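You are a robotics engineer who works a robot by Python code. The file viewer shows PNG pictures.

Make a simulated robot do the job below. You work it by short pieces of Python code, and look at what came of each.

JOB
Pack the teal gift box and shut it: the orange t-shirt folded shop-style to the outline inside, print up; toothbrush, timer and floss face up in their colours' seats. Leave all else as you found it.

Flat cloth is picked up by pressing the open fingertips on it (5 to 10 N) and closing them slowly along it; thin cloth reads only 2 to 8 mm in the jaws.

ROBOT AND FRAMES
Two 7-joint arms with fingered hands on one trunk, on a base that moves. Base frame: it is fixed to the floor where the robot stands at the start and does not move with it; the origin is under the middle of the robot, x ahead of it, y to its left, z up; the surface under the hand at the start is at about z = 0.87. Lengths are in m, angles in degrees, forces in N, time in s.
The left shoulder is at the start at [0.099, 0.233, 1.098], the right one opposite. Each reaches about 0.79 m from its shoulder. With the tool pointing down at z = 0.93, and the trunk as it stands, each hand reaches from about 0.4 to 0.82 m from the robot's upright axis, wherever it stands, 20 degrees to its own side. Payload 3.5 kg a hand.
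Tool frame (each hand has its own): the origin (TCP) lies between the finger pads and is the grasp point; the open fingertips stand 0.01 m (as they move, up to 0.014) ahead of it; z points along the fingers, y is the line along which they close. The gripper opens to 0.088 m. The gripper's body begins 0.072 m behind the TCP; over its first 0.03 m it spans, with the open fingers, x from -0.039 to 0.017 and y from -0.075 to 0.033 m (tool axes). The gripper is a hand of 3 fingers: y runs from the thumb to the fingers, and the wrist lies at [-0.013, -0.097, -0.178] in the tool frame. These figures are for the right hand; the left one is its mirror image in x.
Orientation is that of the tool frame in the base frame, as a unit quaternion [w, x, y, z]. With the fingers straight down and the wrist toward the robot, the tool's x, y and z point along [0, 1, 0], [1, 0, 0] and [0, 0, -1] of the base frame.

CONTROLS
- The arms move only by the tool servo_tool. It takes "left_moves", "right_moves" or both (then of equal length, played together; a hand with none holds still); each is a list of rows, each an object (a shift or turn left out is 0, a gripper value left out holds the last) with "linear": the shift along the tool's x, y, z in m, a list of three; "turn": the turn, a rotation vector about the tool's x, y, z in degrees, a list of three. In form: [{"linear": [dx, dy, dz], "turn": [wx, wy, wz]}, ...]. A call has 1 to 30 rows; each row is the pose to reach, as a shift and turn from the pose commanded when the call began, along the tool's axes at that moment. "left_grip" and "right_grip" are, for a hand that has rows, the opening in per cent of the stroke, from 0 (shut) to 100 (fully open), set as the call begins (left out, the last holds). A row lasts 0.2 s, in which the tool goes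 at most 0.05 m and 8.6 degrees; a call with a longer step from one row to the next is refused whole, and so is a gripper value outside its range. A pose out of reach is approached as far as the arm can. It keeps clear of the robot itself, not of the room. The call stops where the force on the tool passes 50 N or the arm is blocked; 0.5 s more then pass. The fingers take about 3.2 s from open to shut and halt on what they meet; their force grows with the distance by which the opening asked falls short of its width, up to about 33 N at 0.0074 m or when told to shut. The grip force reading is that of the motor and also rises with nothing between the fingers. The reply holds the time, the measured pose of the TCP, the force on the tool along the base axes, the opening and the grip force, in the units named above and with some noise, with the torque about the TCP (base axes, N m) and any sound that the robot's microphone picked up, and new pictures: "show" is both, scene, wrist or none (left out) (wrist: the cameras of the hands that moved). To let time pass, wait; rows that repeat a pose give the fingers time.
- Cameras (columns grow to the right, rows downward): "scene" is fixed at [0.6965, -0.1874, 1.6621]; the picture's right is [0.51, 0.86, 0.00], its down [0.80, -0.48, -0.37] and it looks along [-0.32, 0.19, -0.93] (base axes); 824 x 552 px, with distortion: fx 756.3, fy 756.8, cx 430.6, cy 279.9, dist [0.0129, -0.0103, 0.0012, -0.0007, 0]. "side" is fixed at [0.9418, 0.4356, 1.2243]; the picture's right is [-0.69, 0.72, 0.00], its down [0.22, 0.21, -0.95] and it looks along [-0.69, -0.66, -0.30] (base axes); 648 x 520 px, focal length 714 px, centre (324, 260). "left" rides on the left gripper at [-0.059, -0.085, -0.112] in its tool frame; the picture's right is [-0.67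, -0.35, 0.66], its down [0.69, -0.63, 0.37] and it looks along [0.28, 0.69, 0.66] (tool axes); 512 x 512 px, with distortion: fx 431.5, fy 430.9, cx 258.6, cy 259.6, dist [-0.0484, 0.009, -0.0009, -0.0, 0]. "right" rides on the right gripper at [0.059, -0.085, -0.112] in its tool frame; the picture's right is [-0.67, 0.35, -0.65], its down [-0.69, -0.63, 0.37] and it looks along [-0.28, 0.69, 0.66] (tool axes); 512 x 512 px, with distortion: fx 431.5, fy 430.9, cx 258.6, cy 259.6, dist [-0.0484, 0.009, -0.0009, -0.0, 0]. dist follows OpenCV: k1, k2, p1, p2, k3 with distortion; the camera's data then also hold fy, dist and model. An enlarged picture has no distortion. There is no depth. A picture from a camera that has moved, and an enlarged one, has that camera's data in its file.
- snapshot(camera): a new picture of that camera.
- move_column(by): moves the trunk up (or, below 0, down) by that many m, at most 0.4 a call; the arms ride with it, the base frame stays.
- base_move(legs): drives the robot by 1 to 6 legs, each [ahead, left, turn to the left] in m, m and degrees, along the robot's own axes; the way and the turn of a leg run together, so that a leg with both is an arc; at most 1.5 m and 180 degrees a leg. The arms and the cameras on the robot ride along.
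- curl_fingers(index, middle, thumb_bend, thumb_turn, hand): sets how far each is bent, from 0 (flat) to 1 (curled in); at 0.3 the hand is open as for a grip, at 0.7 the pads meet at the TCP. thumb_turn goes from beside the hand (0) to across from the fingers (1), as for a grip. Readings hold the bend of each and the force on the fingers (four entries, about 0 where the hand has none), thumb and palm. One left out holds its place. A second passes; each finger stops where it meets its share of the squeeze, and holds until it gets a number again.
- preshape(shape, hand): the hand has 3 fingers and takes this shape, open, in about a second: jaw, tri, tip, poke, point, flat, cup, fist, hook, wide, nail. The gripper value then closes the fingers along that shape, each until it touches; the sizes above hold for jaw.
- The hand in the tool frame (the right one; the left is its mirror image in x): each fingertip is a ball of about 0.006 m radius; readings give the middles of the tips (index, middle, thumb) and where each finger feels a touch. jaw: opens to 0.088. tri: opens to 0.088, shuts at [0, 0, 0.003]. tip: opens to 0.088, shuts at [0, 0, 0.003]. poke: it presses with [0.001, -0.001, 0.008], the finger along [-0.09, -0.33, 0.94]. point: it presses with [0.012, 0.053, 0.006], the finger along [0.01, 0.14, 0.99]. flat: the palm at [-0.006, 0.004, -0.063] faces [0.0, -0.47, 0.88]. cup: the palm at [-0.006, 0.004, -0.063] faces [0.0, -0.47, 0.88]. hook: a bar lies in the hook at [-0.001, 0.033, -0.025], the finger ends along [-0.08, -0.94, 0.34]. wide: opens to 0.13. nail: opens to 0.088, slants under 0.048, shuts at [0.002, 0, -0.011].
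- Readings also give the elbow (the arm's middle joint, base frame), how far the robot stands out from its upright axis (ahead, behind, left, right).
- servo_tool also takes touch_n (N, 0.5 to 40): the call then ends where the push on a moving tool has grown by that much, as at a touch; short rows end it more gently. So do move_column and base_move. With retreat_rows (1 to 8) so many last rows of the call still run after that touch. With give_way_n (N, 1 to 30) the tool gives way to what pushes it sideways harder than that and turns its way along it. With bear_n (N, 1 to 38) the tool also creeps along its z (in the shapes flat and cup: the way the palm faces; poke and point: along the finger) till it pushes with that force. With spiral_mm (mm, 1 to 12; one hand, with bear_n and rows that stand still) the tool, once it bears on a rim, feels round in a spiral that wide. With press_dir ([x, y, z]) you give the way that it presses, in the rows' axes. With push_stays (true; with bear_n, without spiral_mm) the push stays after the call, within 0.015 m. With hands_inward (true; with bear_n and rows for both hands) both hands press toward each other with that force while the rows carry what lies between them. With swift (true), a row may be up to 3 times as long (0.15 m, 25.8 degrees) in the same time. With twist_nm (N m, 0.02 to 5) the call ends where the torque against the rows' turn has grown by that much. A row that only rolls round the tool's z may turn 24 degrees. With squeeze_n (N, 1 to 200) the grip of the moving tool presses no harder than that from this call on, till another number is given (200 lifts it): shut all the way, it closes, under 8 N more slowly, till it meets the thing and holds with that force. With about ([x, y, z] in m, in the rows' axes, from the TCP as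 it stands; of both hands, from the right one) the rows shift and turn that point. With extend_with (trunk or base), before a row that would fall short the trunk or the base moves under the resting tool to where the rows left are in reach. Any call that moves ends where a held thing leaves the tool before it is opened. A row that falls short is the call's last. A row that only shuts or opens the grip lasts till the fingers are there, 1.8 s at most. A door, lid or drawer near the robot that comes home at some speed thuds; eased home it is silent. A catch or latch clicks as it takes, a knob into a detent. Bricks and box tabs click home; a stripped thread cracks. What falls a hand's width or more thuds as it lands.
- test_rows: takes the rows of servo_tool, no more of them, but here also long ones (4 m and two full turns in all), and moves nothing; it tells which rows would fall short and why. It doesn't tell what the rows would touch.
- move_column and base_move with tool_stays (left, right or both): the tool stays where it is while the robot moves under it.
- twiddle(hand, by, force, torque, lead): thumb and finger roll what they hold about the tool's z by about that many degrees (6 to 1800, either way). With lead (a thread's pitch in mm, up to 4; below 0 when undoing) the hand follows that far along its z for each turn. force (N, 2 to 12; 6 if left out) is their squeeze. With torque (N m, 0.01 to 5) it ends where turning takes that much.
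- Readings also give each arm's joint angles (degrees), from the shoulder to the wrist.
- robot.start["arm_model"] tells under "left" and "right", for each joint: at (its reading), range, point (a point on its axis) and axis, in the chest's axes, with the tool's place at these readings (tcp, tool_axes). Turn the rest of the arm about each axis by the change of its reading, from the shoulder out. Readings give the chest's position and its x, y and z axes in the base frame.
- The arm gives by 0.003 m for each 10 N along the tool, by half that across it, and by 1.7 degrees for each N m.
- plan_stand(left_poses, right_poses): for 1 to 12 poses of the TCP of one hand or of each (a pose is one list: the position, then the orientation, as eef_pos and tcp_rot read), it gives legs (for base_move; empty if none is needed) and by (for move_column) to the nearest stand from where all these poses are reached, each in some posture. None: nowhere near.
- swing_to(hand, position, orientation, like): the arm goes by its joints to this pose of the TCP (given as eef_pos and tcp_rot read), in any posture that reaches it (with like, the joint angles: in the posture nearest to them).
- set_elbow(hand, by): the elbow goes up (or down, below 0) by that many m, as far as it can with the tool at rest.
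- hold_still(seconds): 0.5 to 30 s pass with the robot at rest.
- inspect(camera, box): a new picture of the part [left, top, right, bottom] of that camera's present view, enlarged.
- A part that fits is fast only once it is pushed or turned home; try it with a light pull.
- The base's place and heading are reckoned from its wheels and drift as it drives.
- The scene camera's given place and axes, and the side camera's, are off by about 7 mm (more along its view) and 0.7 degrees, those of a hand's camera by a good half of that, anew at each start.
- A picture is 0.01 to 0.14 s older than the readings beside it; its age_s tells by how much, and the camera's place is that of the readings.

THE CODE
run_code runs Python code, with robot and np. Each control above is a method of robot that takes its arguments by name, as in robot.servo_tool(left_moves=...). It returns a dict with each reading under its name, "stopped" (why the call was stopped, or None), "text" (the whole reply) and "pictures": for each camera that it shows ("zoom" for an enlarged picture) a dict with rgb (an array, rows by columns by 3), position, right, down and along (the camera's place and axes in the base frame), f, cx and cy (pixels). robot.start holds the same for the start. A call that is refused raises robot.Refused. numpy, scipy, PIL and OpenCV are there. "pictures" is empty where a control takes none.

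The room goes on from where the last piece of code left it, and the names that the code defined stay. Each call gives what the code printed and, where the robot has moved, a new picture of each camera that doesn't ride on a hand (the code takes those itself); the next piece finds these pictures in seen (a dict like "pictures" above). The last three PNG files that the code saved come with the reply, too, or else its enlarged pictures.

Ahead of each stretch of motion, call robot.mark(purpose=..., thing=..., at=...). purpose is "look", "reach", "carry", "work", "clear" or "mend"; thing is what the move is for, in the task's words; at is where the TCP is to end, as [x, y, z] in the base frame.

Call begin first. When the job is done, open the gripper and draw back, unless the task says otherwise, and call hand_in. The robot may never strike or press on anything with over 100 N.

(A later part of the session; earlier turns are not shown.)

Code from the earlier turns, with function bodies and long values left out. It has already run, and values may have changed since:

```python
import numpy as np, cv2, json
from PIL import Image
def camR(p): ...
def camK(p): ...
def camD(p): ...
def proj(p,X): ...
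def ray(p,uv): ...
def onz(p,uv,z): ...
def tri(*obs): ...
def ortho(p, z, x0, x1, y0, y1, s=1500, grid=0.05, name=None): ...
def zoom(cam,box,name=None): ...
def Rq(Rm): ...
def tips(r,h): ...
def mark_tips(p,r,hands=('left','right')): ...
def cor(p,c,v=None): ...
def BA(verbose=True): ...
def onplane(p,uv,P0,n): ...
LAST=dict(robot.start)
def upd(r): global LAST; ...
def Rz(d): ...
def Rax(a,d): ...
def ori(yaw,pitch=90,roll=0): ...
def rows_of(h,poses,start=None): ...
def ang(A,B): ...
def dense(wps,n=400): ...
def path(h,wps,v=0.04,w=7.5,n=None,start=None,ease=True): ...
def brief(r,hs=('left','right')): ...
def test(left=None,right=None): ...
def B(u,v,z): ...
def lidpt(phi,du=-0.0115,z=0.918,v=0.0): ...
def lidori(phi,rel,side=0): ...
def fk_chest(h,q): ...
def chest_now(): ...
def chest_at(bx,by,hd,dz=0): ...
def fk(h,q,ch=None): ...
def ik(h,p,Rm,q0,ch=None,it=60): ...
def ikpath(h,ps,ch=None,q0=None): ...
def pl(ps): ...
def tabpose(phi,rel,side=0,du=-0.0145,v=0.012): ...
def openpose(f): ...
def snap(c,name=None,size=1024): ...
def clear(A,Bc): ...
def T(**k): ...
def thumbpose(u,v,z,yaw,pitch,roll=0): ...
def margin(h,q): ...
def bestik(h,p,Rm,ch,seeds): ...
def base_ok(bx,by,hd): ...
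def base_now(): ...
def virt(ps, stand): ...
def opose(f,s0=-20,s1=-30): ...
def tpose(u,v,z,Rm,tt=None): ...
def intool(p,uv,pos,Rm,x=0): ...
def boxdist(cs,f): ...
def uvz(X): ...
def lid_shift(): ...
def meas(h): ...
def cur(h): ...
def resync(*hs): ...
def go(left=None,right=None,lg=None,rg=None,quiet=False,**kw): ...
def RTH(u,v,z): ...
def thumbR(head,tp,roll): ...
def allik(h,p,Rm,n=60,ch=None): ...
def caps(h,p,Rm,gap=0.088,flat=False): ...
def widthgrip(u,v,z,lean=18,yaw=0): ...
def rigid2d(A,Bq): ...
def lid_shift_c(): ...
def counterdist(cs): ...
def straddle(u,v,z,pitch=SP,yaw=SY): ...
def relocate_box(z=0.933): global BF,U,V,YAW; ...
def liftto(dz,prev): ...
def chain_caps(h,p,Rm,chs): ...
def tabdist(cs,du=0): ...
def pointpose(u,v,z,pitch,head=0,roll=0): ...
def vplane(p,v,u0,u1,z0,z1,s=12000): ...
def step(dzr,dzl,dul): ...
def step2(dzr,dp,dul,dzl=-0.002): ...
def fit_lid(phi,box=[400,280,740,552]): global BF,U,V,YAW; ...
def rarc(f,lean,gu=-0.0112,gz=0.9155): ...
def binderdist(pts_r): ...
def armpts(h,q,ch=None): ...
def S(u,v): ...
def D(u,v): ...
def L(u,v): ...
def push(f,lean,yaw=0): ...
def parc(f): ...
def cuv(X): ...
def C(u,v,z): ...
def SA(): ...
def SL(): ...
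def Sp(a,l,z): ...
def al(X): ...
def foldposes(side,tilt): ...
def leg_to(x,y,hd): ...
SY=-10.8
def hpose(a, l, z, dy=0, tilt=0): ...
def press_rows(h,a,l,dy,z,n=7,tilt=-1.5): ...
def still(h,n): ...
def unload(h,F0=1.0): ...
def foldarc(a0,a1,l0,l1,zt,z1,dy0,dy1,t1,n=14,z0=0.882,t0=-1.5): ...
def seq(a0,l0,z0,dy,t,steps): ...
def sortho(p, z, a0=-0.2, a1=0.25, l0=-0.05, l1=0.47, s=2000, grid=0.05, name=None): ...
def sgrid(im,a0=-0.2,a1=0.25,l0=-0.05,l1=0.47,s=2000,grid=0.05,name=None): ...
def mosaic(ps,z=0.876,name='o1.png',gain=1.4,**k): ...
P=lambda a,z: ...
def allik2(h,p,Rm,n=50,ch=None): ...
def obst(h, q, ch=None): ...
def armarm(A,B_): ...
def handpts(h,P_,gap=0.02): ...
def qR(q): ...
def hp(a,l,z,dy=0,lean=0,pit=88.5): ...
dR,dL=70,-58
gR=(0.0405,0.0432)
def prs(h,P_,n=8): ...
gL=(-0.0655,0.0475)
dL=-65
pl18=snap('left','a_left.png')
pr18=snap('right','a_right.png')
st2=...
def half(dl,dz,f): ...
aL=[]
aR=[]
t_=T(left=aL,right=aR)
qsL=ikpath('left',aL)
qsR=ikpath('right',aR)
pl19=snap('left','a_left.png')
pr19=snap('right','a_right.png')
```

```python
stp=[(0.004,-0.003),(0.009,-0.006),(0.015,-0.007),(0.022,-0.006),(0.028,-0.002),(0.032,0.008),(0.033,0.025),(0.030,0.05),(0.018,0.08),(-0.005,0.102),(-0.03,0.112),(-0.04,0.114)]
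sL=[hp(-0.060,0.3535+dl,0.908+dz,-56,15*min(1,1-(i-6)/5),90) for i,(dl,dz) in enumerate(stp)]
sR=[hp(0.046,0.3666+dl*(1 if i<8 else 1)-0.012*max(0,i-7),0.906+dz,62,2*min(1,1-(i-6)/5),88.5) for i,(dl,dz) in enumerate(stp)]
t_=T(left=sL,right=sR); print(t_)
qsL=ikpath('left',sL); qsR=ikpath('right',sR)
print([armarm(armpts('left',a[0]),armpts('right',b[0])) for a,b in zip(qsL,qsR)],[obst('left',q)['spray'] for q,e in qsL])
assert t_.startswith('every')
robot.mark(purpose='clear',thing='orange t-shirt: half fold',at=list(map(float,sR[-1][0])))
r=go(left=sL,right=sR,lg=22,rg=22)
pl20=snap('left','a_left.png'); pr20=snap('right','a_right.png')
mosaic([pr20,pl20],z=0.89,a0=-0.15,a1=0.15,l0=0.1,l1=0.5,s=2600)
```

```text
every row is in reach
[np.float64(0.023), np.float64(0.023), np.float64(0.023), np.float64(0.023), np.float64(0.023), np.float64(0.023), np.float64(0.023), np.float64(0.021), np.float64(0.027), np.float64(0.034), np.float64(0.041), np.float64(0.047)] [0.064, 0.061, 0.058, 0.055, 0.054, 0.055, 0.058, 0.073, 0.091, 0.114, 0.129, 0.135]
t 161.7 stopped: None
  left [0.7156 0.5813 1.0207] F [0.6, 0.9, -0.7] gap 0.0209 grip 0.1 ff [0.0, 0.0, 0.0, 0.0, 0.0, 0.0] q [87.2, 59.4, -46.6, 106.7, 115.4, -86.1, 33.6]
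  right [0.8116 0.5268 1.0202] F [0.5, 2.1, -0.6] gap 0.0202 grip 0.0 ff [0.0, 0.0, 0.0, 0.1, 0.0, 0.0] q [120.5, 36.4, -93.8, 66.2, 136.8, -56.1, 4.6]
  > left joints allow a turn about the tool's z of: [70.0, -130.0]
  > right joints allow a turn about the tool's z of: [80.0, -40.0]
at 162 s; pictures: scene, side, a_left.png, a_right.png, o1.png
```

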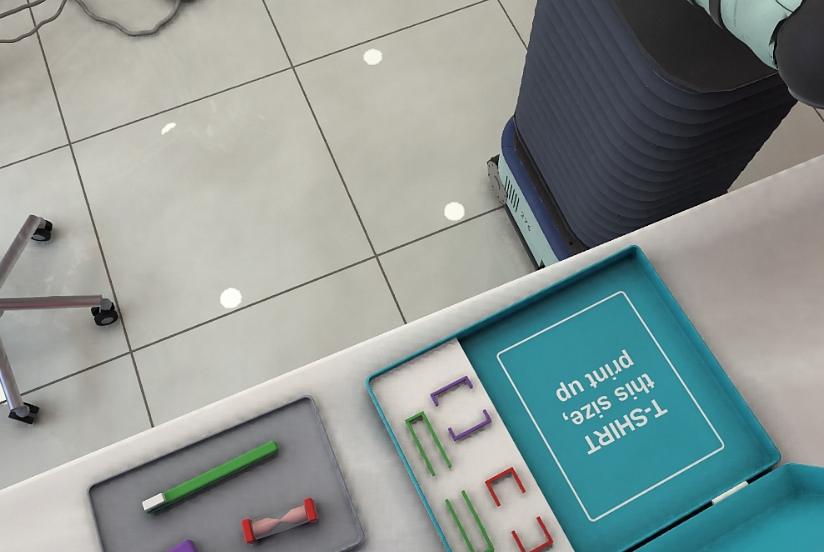

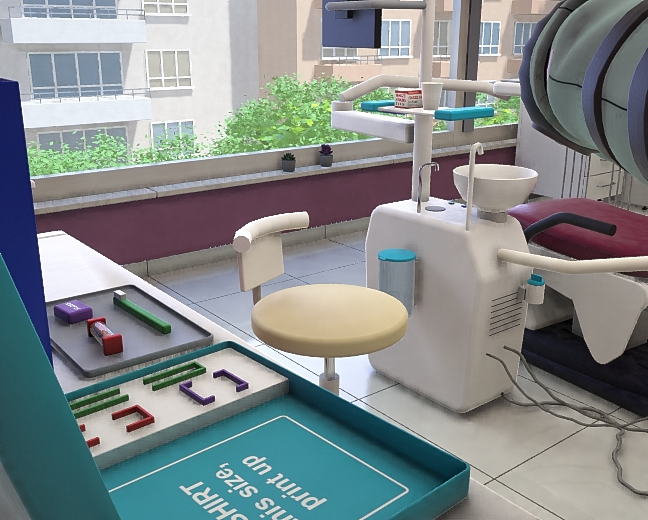

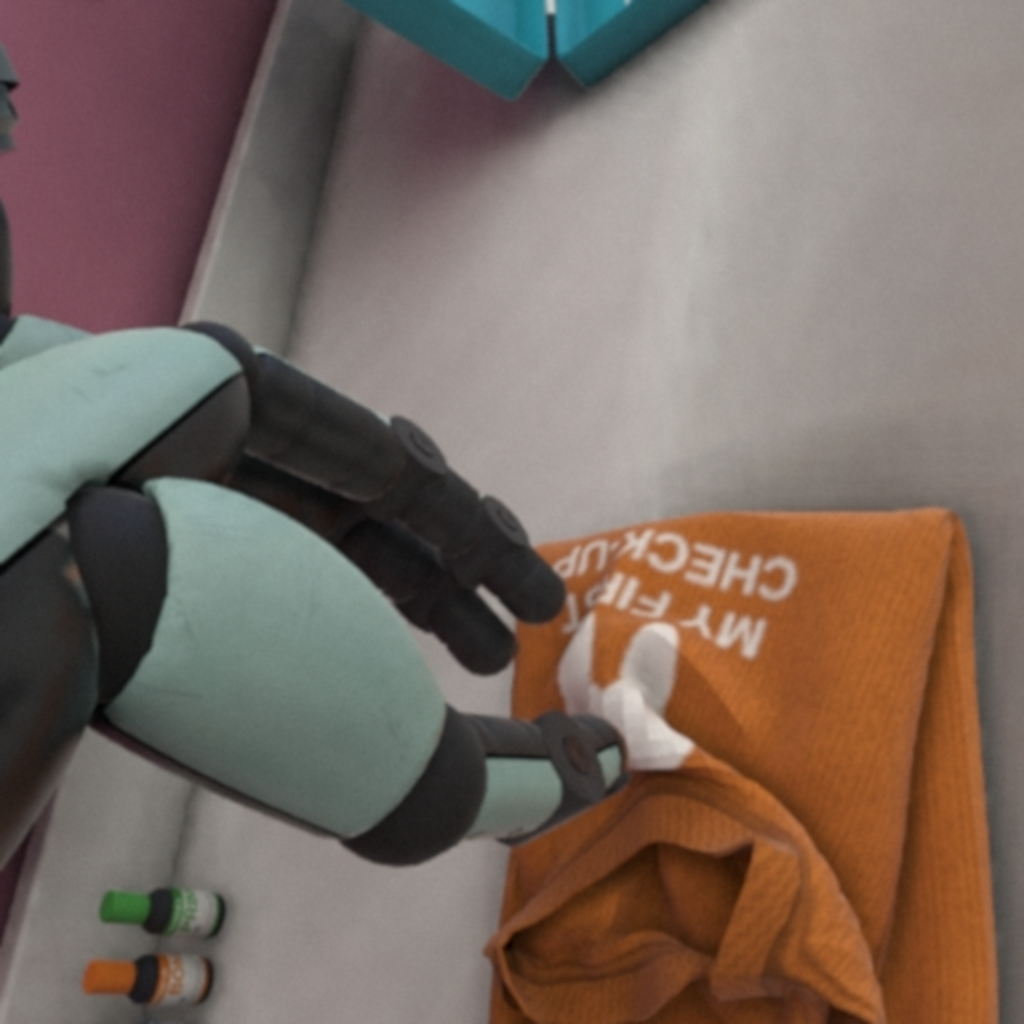

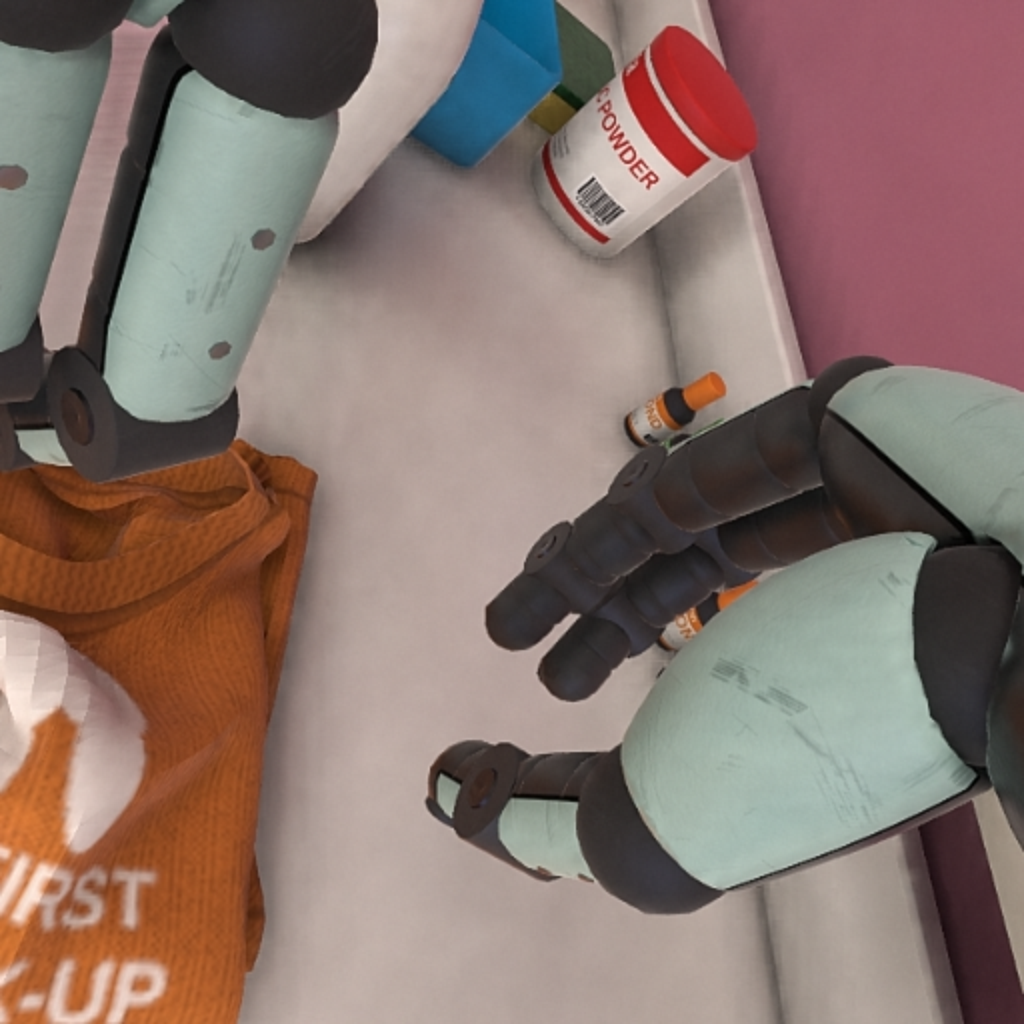

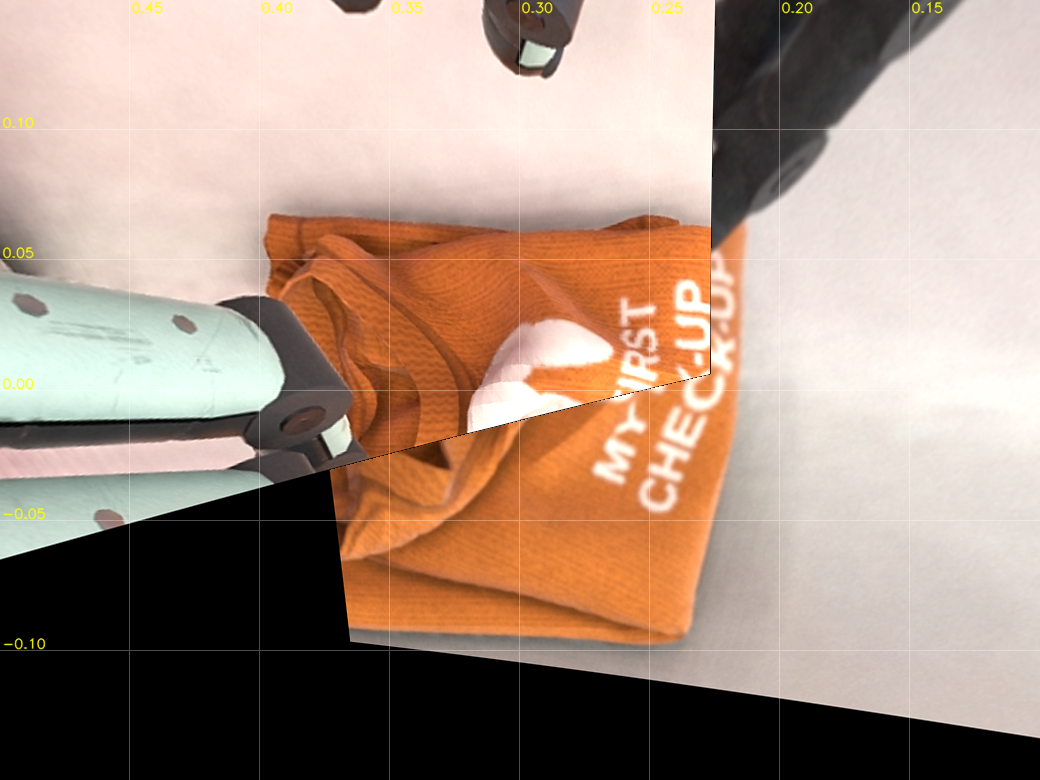

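```python
zl=cor(zoom('left',[230,240,512,512],'a_z.png'),'left'); zr=cor(zoom('right',[0,200,200,512],'a_z2.png'),'right')
for n in ('a_z.png','a_z2.png'):
    im=np.array(Image.open(n)).astype(float); im=Image.fromarray(np.clip(255*(im/255)**0.75,0,255).astype(np.uint8)); im.resize((im.width*2,im.height*2),Image.BICUBIC).save(n); print(im.size)
for n,a,b in [('tooth far root',(592,612),(80,853)),('P of UP',(556,560),(165,970)),('T',(566,600),(150,880)),('far collar tip',(505,950),(258,487)),('front band mid',(660,845),(60,565))]:
    X,res=tri((pl20,L(*a)),(pr20,L(*b))); print(n,al(X),res)
print(al(pl20['position']),al(pr20['position']))
```

```text
(512, 512)
(512, 512)
tooth far root [0.0073 0.2603 0.9216] [0.0007 0.0007]
P of UP [0.03   0.2372 0.917 ] [0.0012 0.0012]
T [0.0218 0.2548 0.9204] [0.0016 0.0016]
far collar tip [0.0333 0.362  0.9213] [0.0006 0.0006]
front band mid [-0.0086  0.3297  0.9048] [0.0003 0.0003]
[-0.154   0.3524  1.1293] [-0.052   0.2324  1.1272]
at 162 s; pictures: a_z.png, a_z2.png
```

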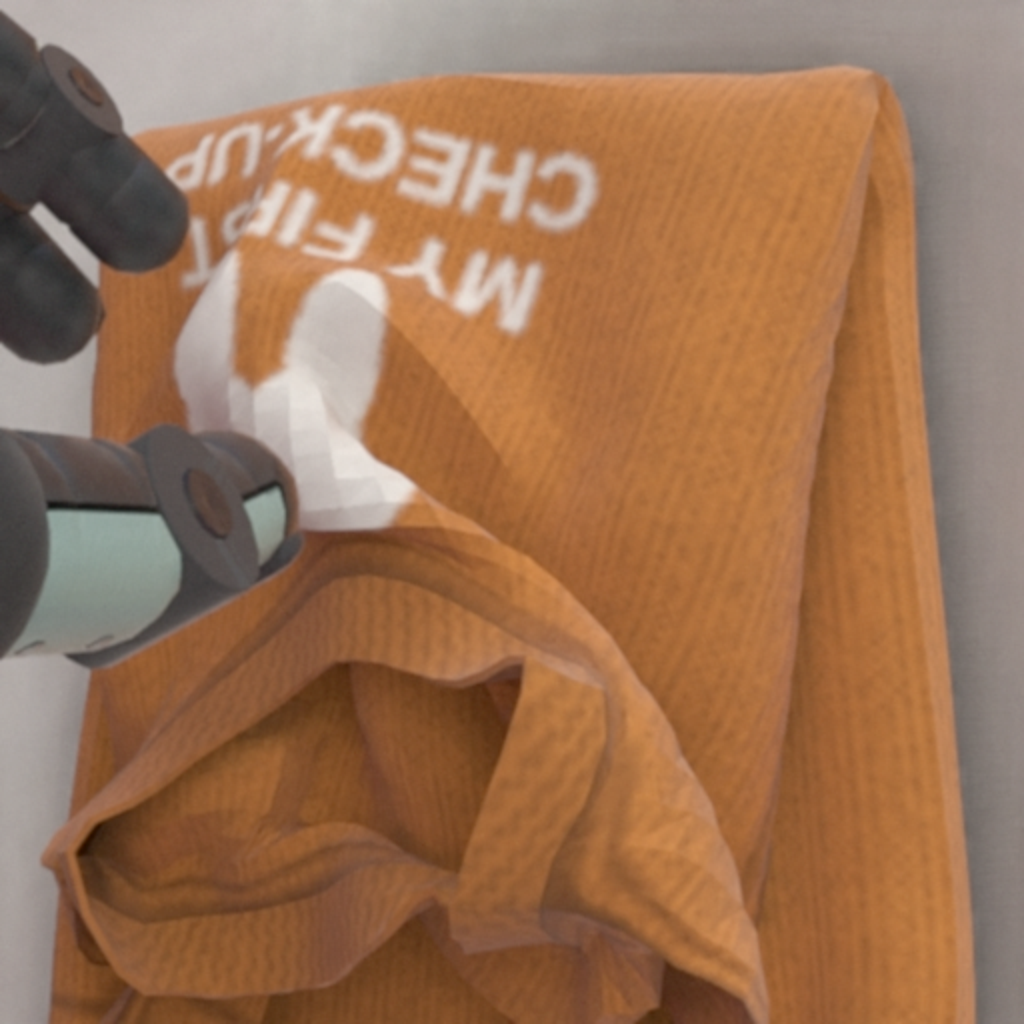

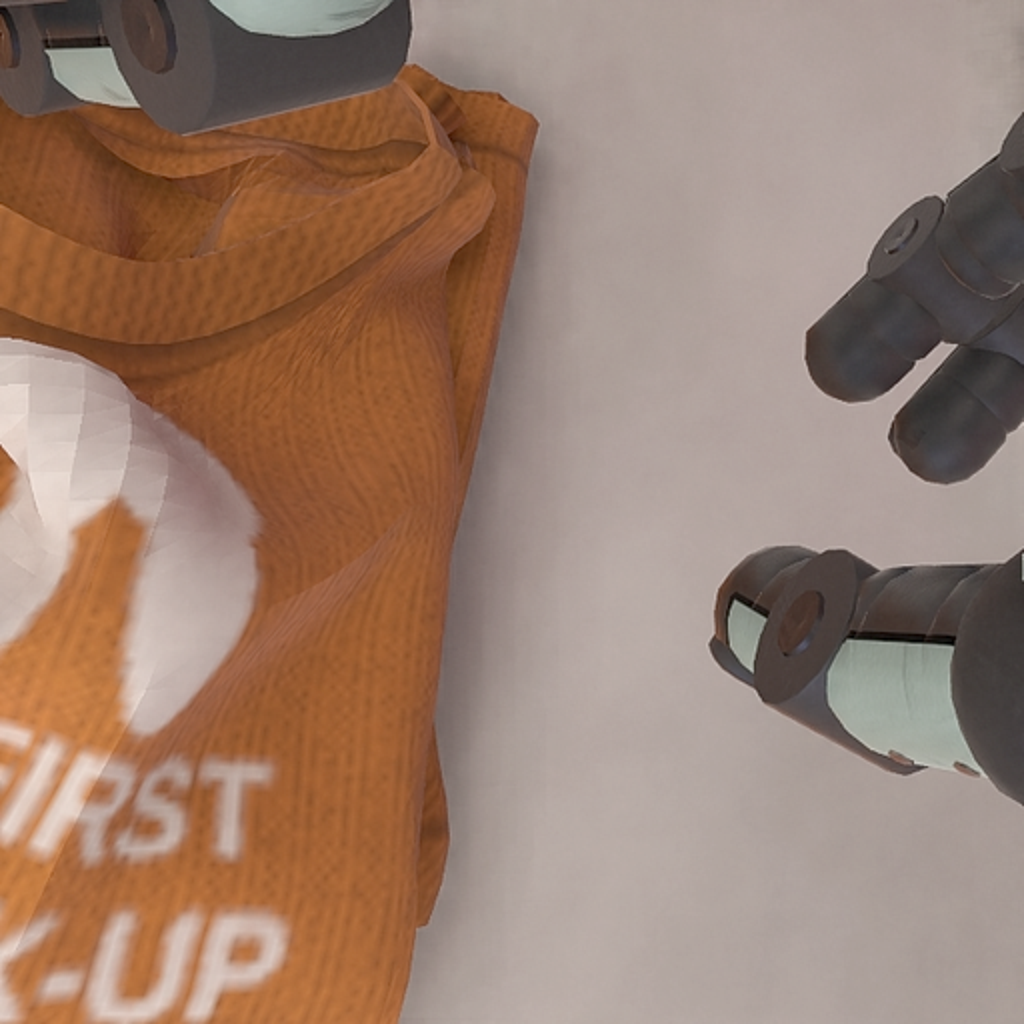

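```python
for dR_,dL_ in ((85,50),(95,55),(100,65),(90,60),(105,70)):
    PR=hp(0.036,0.252,0.885,dR_,0,90); PL=hp(-0.062,0.264,0.885,dL_,0,90)
    pL=path('left',[hp(-0.085,0.29,0.99,dL_-25,0,90),PL]); pR=path('right',[PR],n=len(pL))
    qsL=ikpath('left',pL); qsR=ikpath('right',pR)
    print(dR_,dL_,len(pL),qsL[-1][0].round(),round(qsL[-1][1],3),qsR[-1][0].round(),round(qsR[-1][1],3),'arm',min(armarm(armpts('left',a[0]),armpts('right',b[0])) for a,b in zip(qsL,qsR)),'hand',armarm(handpts('left',PL,0.042),handpts('right',PR,0.042)))
    print('   ',T(left=pL,right=pR)[:200])
```

```text
85 50 16 [ 125.   28. -110.   97.  117.  -99.  170.] 0.0 [101.  33. -85.  60. 140. -61. -29.] 0.0 arm 0.006 hand 0.006
    every row is in reach
95 55 17 [ 130.   24. -117.   95.  122.  -94.  170.] 0.0 [ 99.  29. -81.  51. 147. -73. -39.] 0.0 arm 0.012 hand 0.012
    every row is in reach
100 65 18 [ 136.   18. -125.   89.  134.  -88.  170.] 0.0 [ 99.  26. -79.  46. 150. -79. -44.] 0.0 arm 0.002 hand 0.002
    every row is in reach
90 60 18 [ 133.   21. -121.   92.  128.  -90.  170.] 0.0 [100.  31. -83.  56. 144. -67. -35.] 0.0 arm -0.005 hand -0.005
    every row is in reach
105 70 19 [ 138.   15. -129.   87.  140.  -87.  170.] 0.0 [ 99.  23. -78.  40. 152. -85. -48.] 0.0 arm 0.002 hand 0.002
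    every row is in reach
at 162 s; pictures: scene, side
```

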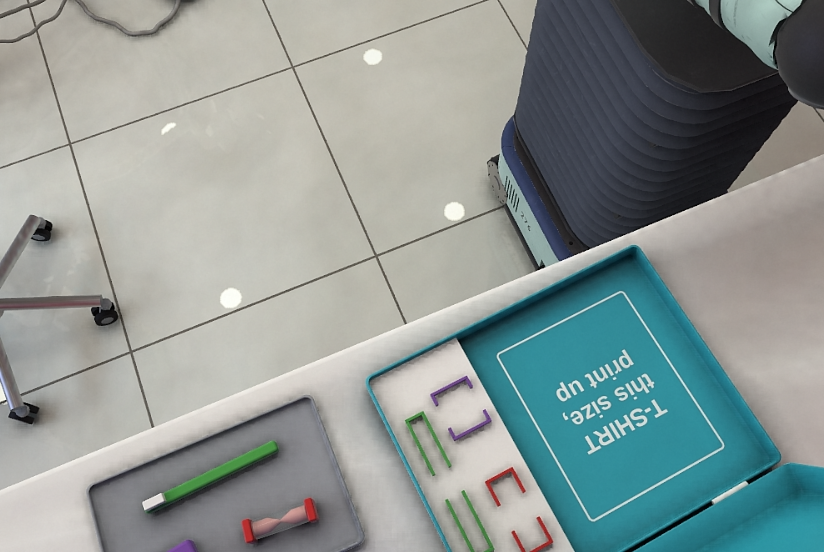

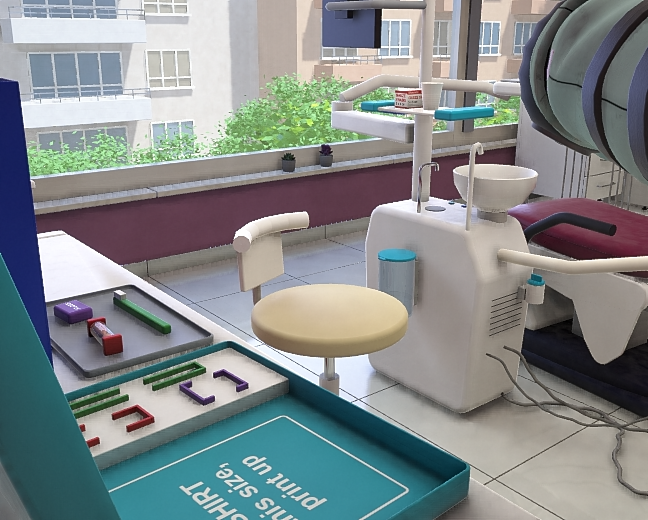

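```python
def hq(a,l,z,dy,roll=0,pit=90):
    R0=ori(SY+dy,pit); return (Sp(a,l,z),R0@Rax(np.array([0,1.,0]),roll))
print('roll +10 moves right wrist by',(hq(0,0,0,90,10)[1]@np.array([0,0,-1.]))@SA())
def who(PL,PR,g=0.042):
    a=caps('left',*PL,g); b=caps('right',*PR,g)
    d=[(np.linalg.norm(x[1]-y[1])-x[2]-y[2],x[0],y[0]) for x in a for y in b]; m=min(d); return round(float(m[0]),3),m[1],m[2]
for dR_ in (85,95,105):
    for dL_ in (25,35,45):
        print(dR_,dL_,[who(hq(-0.064,0.264,0.885,dL_,-rl),hq(0.037,0.252,0.885,dR_,rl)) for rl in (0,6,-6)])
```

```text
roll +10 moves right wrist by 0.17364817766693033
85 25 [(0.042, 'index', 'index'), (0.046, 'index', 'index'), (0.035, 'cam', 'cam')]
85 35 [(0.036, 'cam', 'cam'), (0.048, 'index', 'index'), (0.017, 'cam', 'cam')]
85 45 [(0.018, 'cam', 'cam'), (0.04, 'cam', 'cam'), (0.0, 'cam', 'cam')]
95 25 [(0.036, 'index', 'index'), (0.039, 'index', 'index'), (0.032, 'index', 'index')]
95 35 [(0.037, 'index', 'index'), (0.041, 'index', 'index'), (0.032, 'index', 'index')]
95 45 [(0.035, 'cam', 'cam'), (0.044, 'index', 'index'), (0.014, 'cam', 'cam')]
105 25 [(0.029, 'index', 'index'), (0.032, 'index', 'index'), (0.026, 'index', 'index')]
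105 35 [(0.03, 'index', 'index'), (0.034, 'index', 'index'), (0.026, 'index', 'index')]
105 45 [(0.033, 'index', 'index'), (0.038, 'index', 'index'), (0.029, 'index', 'index')]
at 162 s; pictures: none, as the robot has not moved
```

```python
dR,dL=92,42; gR=(0.035,0.252); gL=(-0.060,0.266)
PR=hq(*gR,0.945,dR,3); PL=hq(*gL,0.945,dL,-3)
pL=path('left',[hq(-0.08,0.29,0.99,dL-35,-2),PL],w=8.2); pR=path('right',[hq(0.04,0.245,0.98,dR-5,3),PR],n=len(pL))
qsL=ikpath('left',pL); qsR=ikpath('right',pR)
print([armarm(armpts('left',a[0]),armpts('right',b[0])) for a,b in zip(qsL,qsR)],qsL[-1][0].round(),qsR[-1][0].round(),obst('right',qsR[-1][0]))
t_=T(left=pL+[hq(*gL,0.88,dL,-3)],right=pR+[hq(*gR,0.88,dR,3)]); print(t_); assert t_.startswith('every')
robot.mark(purpose='reach',thing='orange t-shirt (folded end)',at=list(map(float,Sp(*gR,0.885))))
r=go(left=pL,right=pR,lg=48,rg=50)
pl21=snap('left','a_left.png'); pr21=snap('right','a_right.png')
print([al(t) for t in tips(LAST,'left')],[al(t) for t in tips(LAST,'right')])
im=np.hstack([sortho(p,z,a0=-0.13,a1=0.10,l0=0.18,l1=0.43,s=2400,grid=0.02) for p,z in ((pl21,0.885),(pr21,0.885))]); Image.fromarray(im).save('o1.png')
print(al(pl21['position']),al(pr21['position']))
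```

```text
[np.float64(0.054), np.float64(0.064), np.float64(0.064), np.float64(0.065), np.float64(0.066), np.float64(0.065), np.float64(0.064), np.float64(0.062), np.float64(0.058), np.float64(0.054), np.float64(0.047), np.float64(0.041), np.float64(0.036), np.float64(0.034)] [ 117.   38.  -90.  104.  114. -118.  170.] [105.  30. -81.  50. 152. -79. -31.] {'roll': 0.113, 'spray': 0.204, 'lid': 0.175, 'low': 0.065, 'binder': 0.427}
every row is in reach
t 165.6 stopped: None
  left [0.7066 0.5341 0.9439] F [0.6, 0.4, 0.0] gap 0.0414 grip 0.0 ff [0.1, 0.0, 0.0, 0.0, 0.0, 0.1] q [116.7, 38.0, -90.5, 104.5, 114.0, -117.6, 170.2]
  right [0.7961 0.5026 0.9452] F [0.3, 0.6, 0.4] gap 0.0425 grip 0.1 ff [0.0, 0.0, 0.1, 0.0, 0.1, 0.0] q [100.9, 29.6, -70.0, 51.6, 142.6, -83.5, -25.3]
  > left joints allow a turn about the tool's z of: [190.0, -40.0]
  > right joints allow a turn about the tool's z of: [80.0, -10.0]
[array([-0.0363,  0.2798,  0.9411]), array([-0.0445,  0.2907,  0.9401]), array([-0.0799,  0.2464,  0.9427])] [array([0.0281, 0.2787, 0.9431]), array([0.0429, 0.2801, 0.9422]), array([0.0363, 0.2222, 0.9434])]
[-0.0893  0.1714  1.056 ] [-0.0212  0.1668  1.0578]
at 166 s; pictures: scene, side, a_left.png, a_right.png, o1.png
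```

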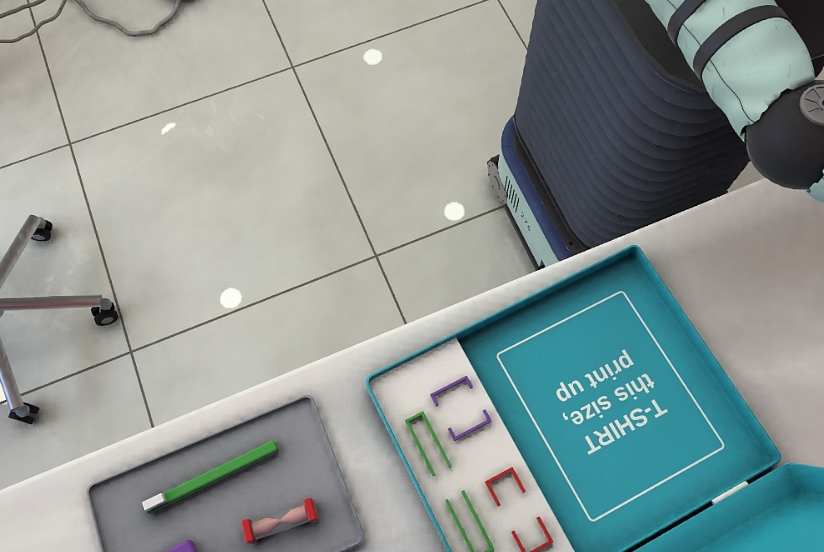

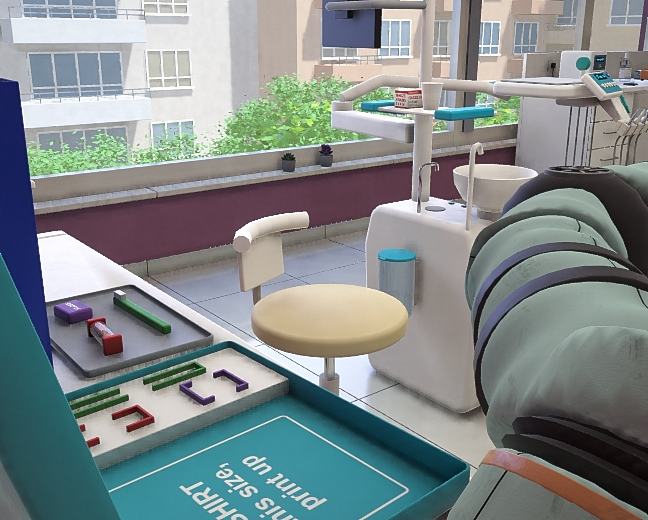

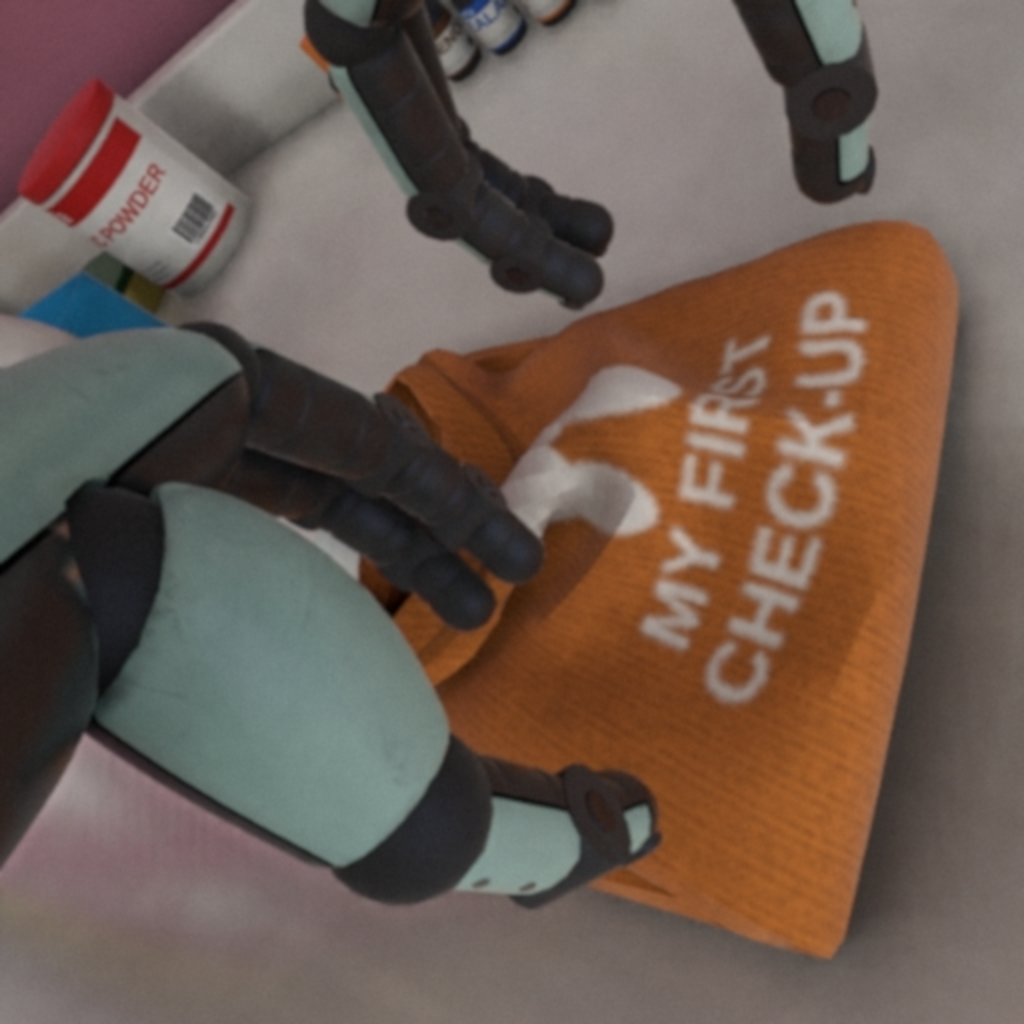

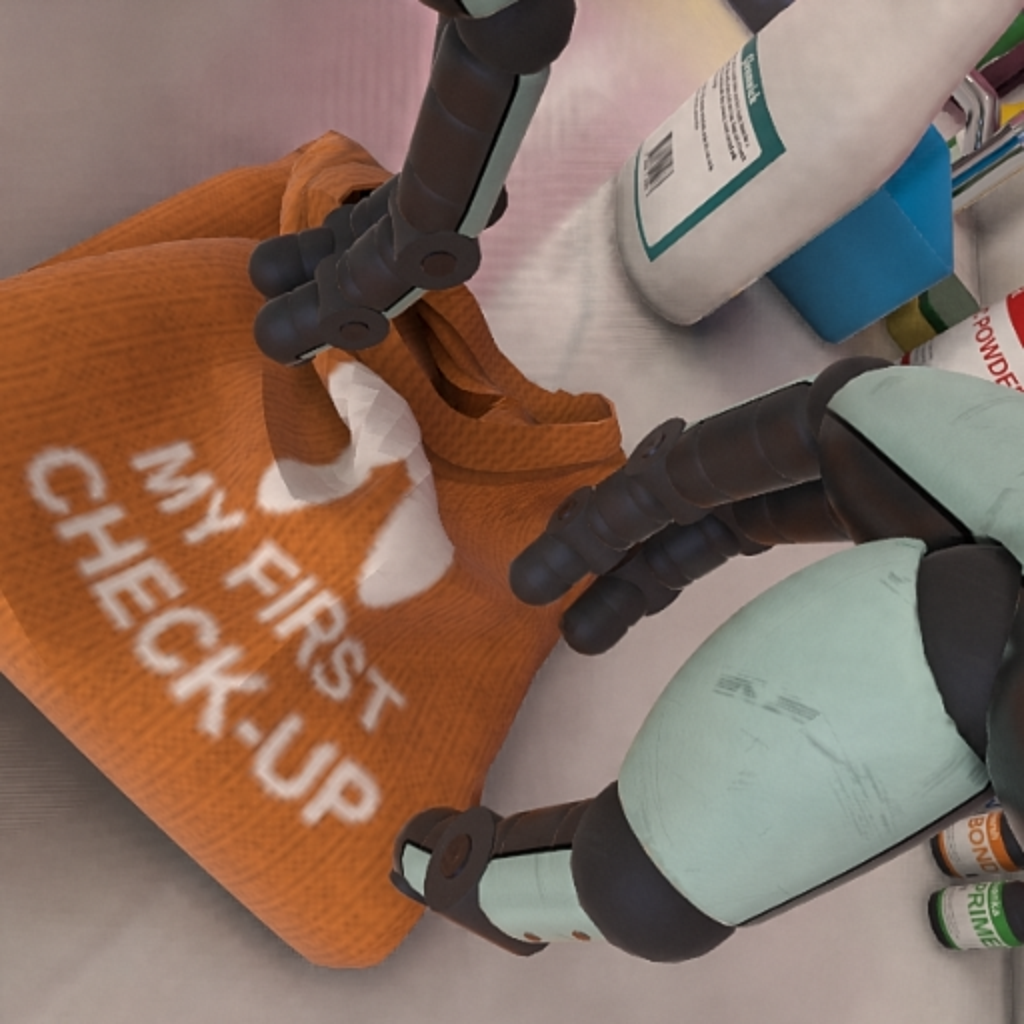

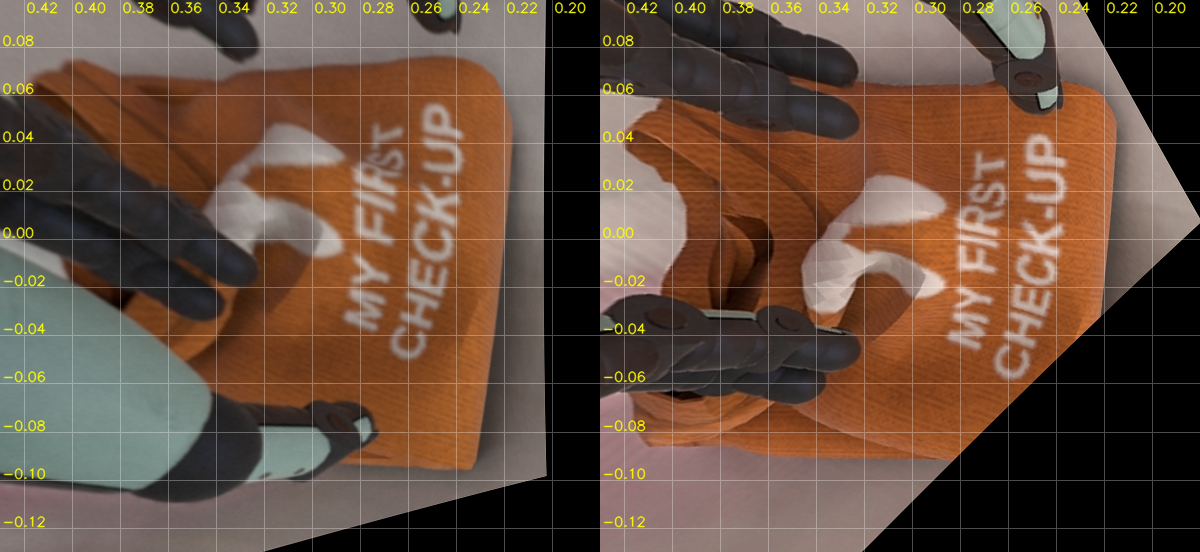

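```python
gR=(0.034,0.258); gL=(-0.060,0.266)
PR=hq(*gR,0.892,dR,2,89); PL=hq(*gL,0.890,dL,-2,88.5)
robot.mark(purpose='work',thing='orange t-shirt: pinch the folded end',at=list(map(float,Sp(*gR,0.886))))
r=go(left=path('left',[PL],n=4)+[PL]*7,right=path('right',[PR],n=4)+[PR]*7,bear_n=9)
pl22=snap('left','a_left.png'); pr22=snap('right','a_right.png')
print([al(t) for t in tips(LAST,'left')],[al(t) for t in tips(LAST,'right')]); print(LAST['left_fingertips'],LAST['right_fingertips'],LAST['left_wrist_torque'],LAST['right_wrist_torque'])
```

```text
t 168.3 stopped: None
  left [0.7057 0.5332 0.8871] F [-0.2, 3.5, 8.2] gap 0.0414 grip 0.1 ff [0.1, 0.1, 0.0, 0.0, 0.0, 0.0] q [111.4, 34.1, -94.3, 103.3, 106.5, -114.8, 172.2]
  right [0.7958 0.508  0.8884] F [0.5, -1.7, 8.3] gap 0.044 grip 0.0 ff [0.0, 0.0, 0.0, 0.0, 0.1, 0.0] q [94.5, 27.9, -69.1, 52.8, 136.1, -76.4, -30.2]
  > left joints allow a turn about the tool's z of: [210.0, 0.0]
  > right joints allow a turn about the tool's z of: [80.0, -20.0]
  (resync left 0.0032 0.6 )
  (resync right 0.0039 0.5 )
[array([-0.0363,  0.2788,  0.8842]), array([-0.0453,  0.2897,  0.884 ]), array([-0.0811,  0.246 ,  0.8839])] [array([0.0271, 0.2868, 0.8847]), array([0.0415, 0.2852, 0.8849]), array([0.0347, 0.2284, 0.886 ])]
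[[-0.0051, 0.027, 0.0036], [0.009, 0.0276, 0.0033], [0.0003, -0.0283, 0.0026]] [[0.0052, 0.0301, 0.0044], [-0.0091, 0.0281, 0.0037], [-0.0008, -0.0284, 0.0019]] [-0.22, -0.02, -0.11] [0.19, -0.02, -0.18]
at 169 s; pictures: scene, side, a_left.png, a_right.png
```

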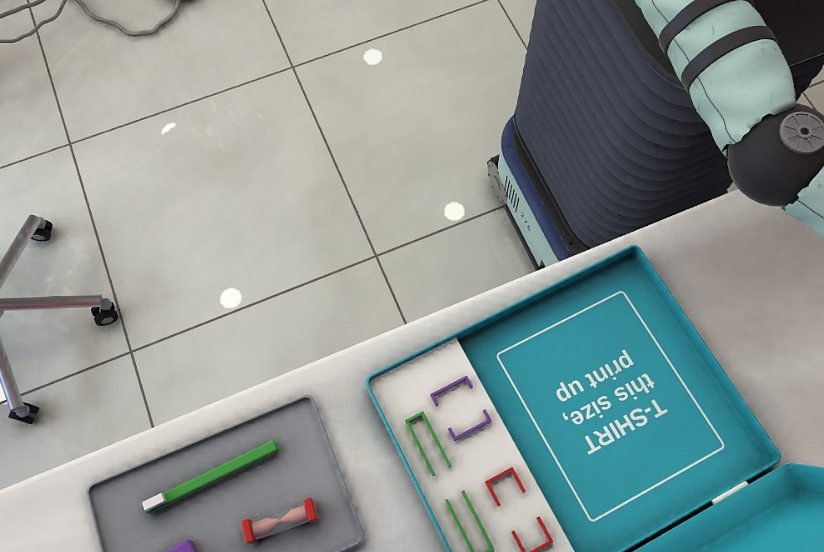

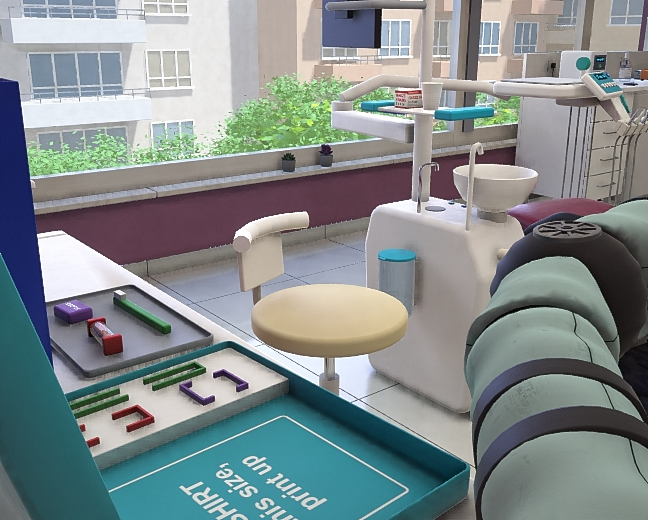

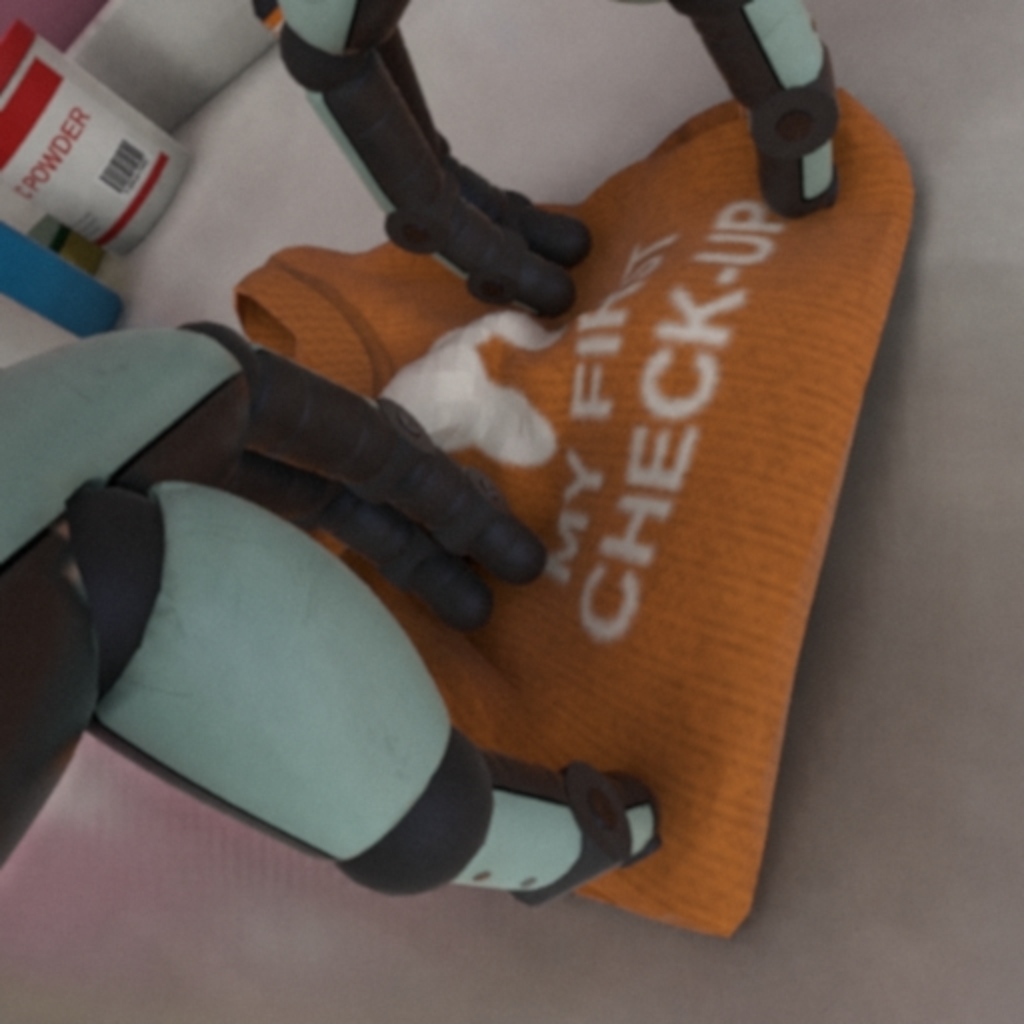

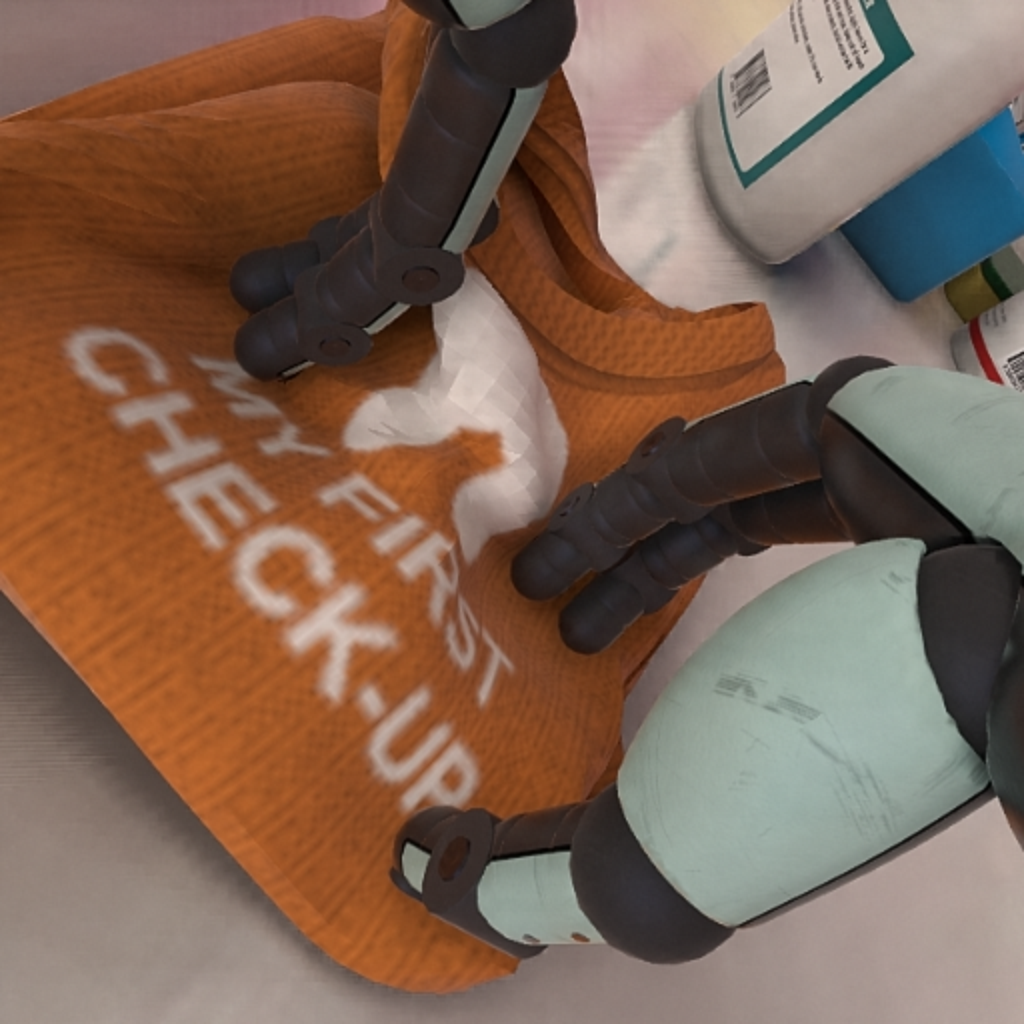

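```python
r=go(left=still('left',6),right=still('right',6),lg=0,rg=0,bear_n=9,squeeze_n=20)
pl23=snap('left','a_left.png'); pr23=snap('right','a_right.png')
print([al(t) for t in tips(LAST,'left')],[al(t) for t in tips(LAST,'right')]); print(LAST['left_fingertips'],LAST['right_fingertips'])
```

```text
t 172.9 stopped: None
  left [0.7053 0.5329 0.8868] F [0.8, 1.6, 9.5] gap 0.0 grip 20.0 ff [0.1, 0.1, 0.0, 0.0, 0.0, 0.0] q [111.3, 34.1, -94.3, 103.3, 106.3, -114.7, 172.2]
  right [0.7948 0.5091 0.8881] F [0.3, 0.8, 9.7] gap 0.0013 grip 20.1 ff [0.1, 0.0, 0.0, 0.1, 0.0, 0.0] q [94.6, 27.6, -69.2, 52.6, 136.0, -76.6, -30.0]
  > left joints allow a turn about the tool's z of: [210.0, 0.0]
  > right joints allow a turn about the tool's z of: [80.0, -20.0]
  (resync left 0.0006 0.2 )
  (resync right 0.0015 0.3 )
[array([-0.0548,  0.2621,  0.8831]), array([-0.0648,  0.2724,  0.8848]), array([-0.0695,  0.2566,  0.8829])] [array([0.0269, 0.2594, 0.8852]), array([0.0386, 0.2602, 0.8856]), array([0.033 , 0.2416, 0.8849])]
[[-0.0051, 0.0026, 0.004], [0.0091, 0.002, 0.0016], [0.0006, -0.012, 0.0037]] [[0.005, 0.0018, 0.0031], [-0.0067, 0.0023, 0.0023], [-0.0006, -0.0161, 0.003]]
at 173 s; pictures: scene, side, a_left.png, a_right.png
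```

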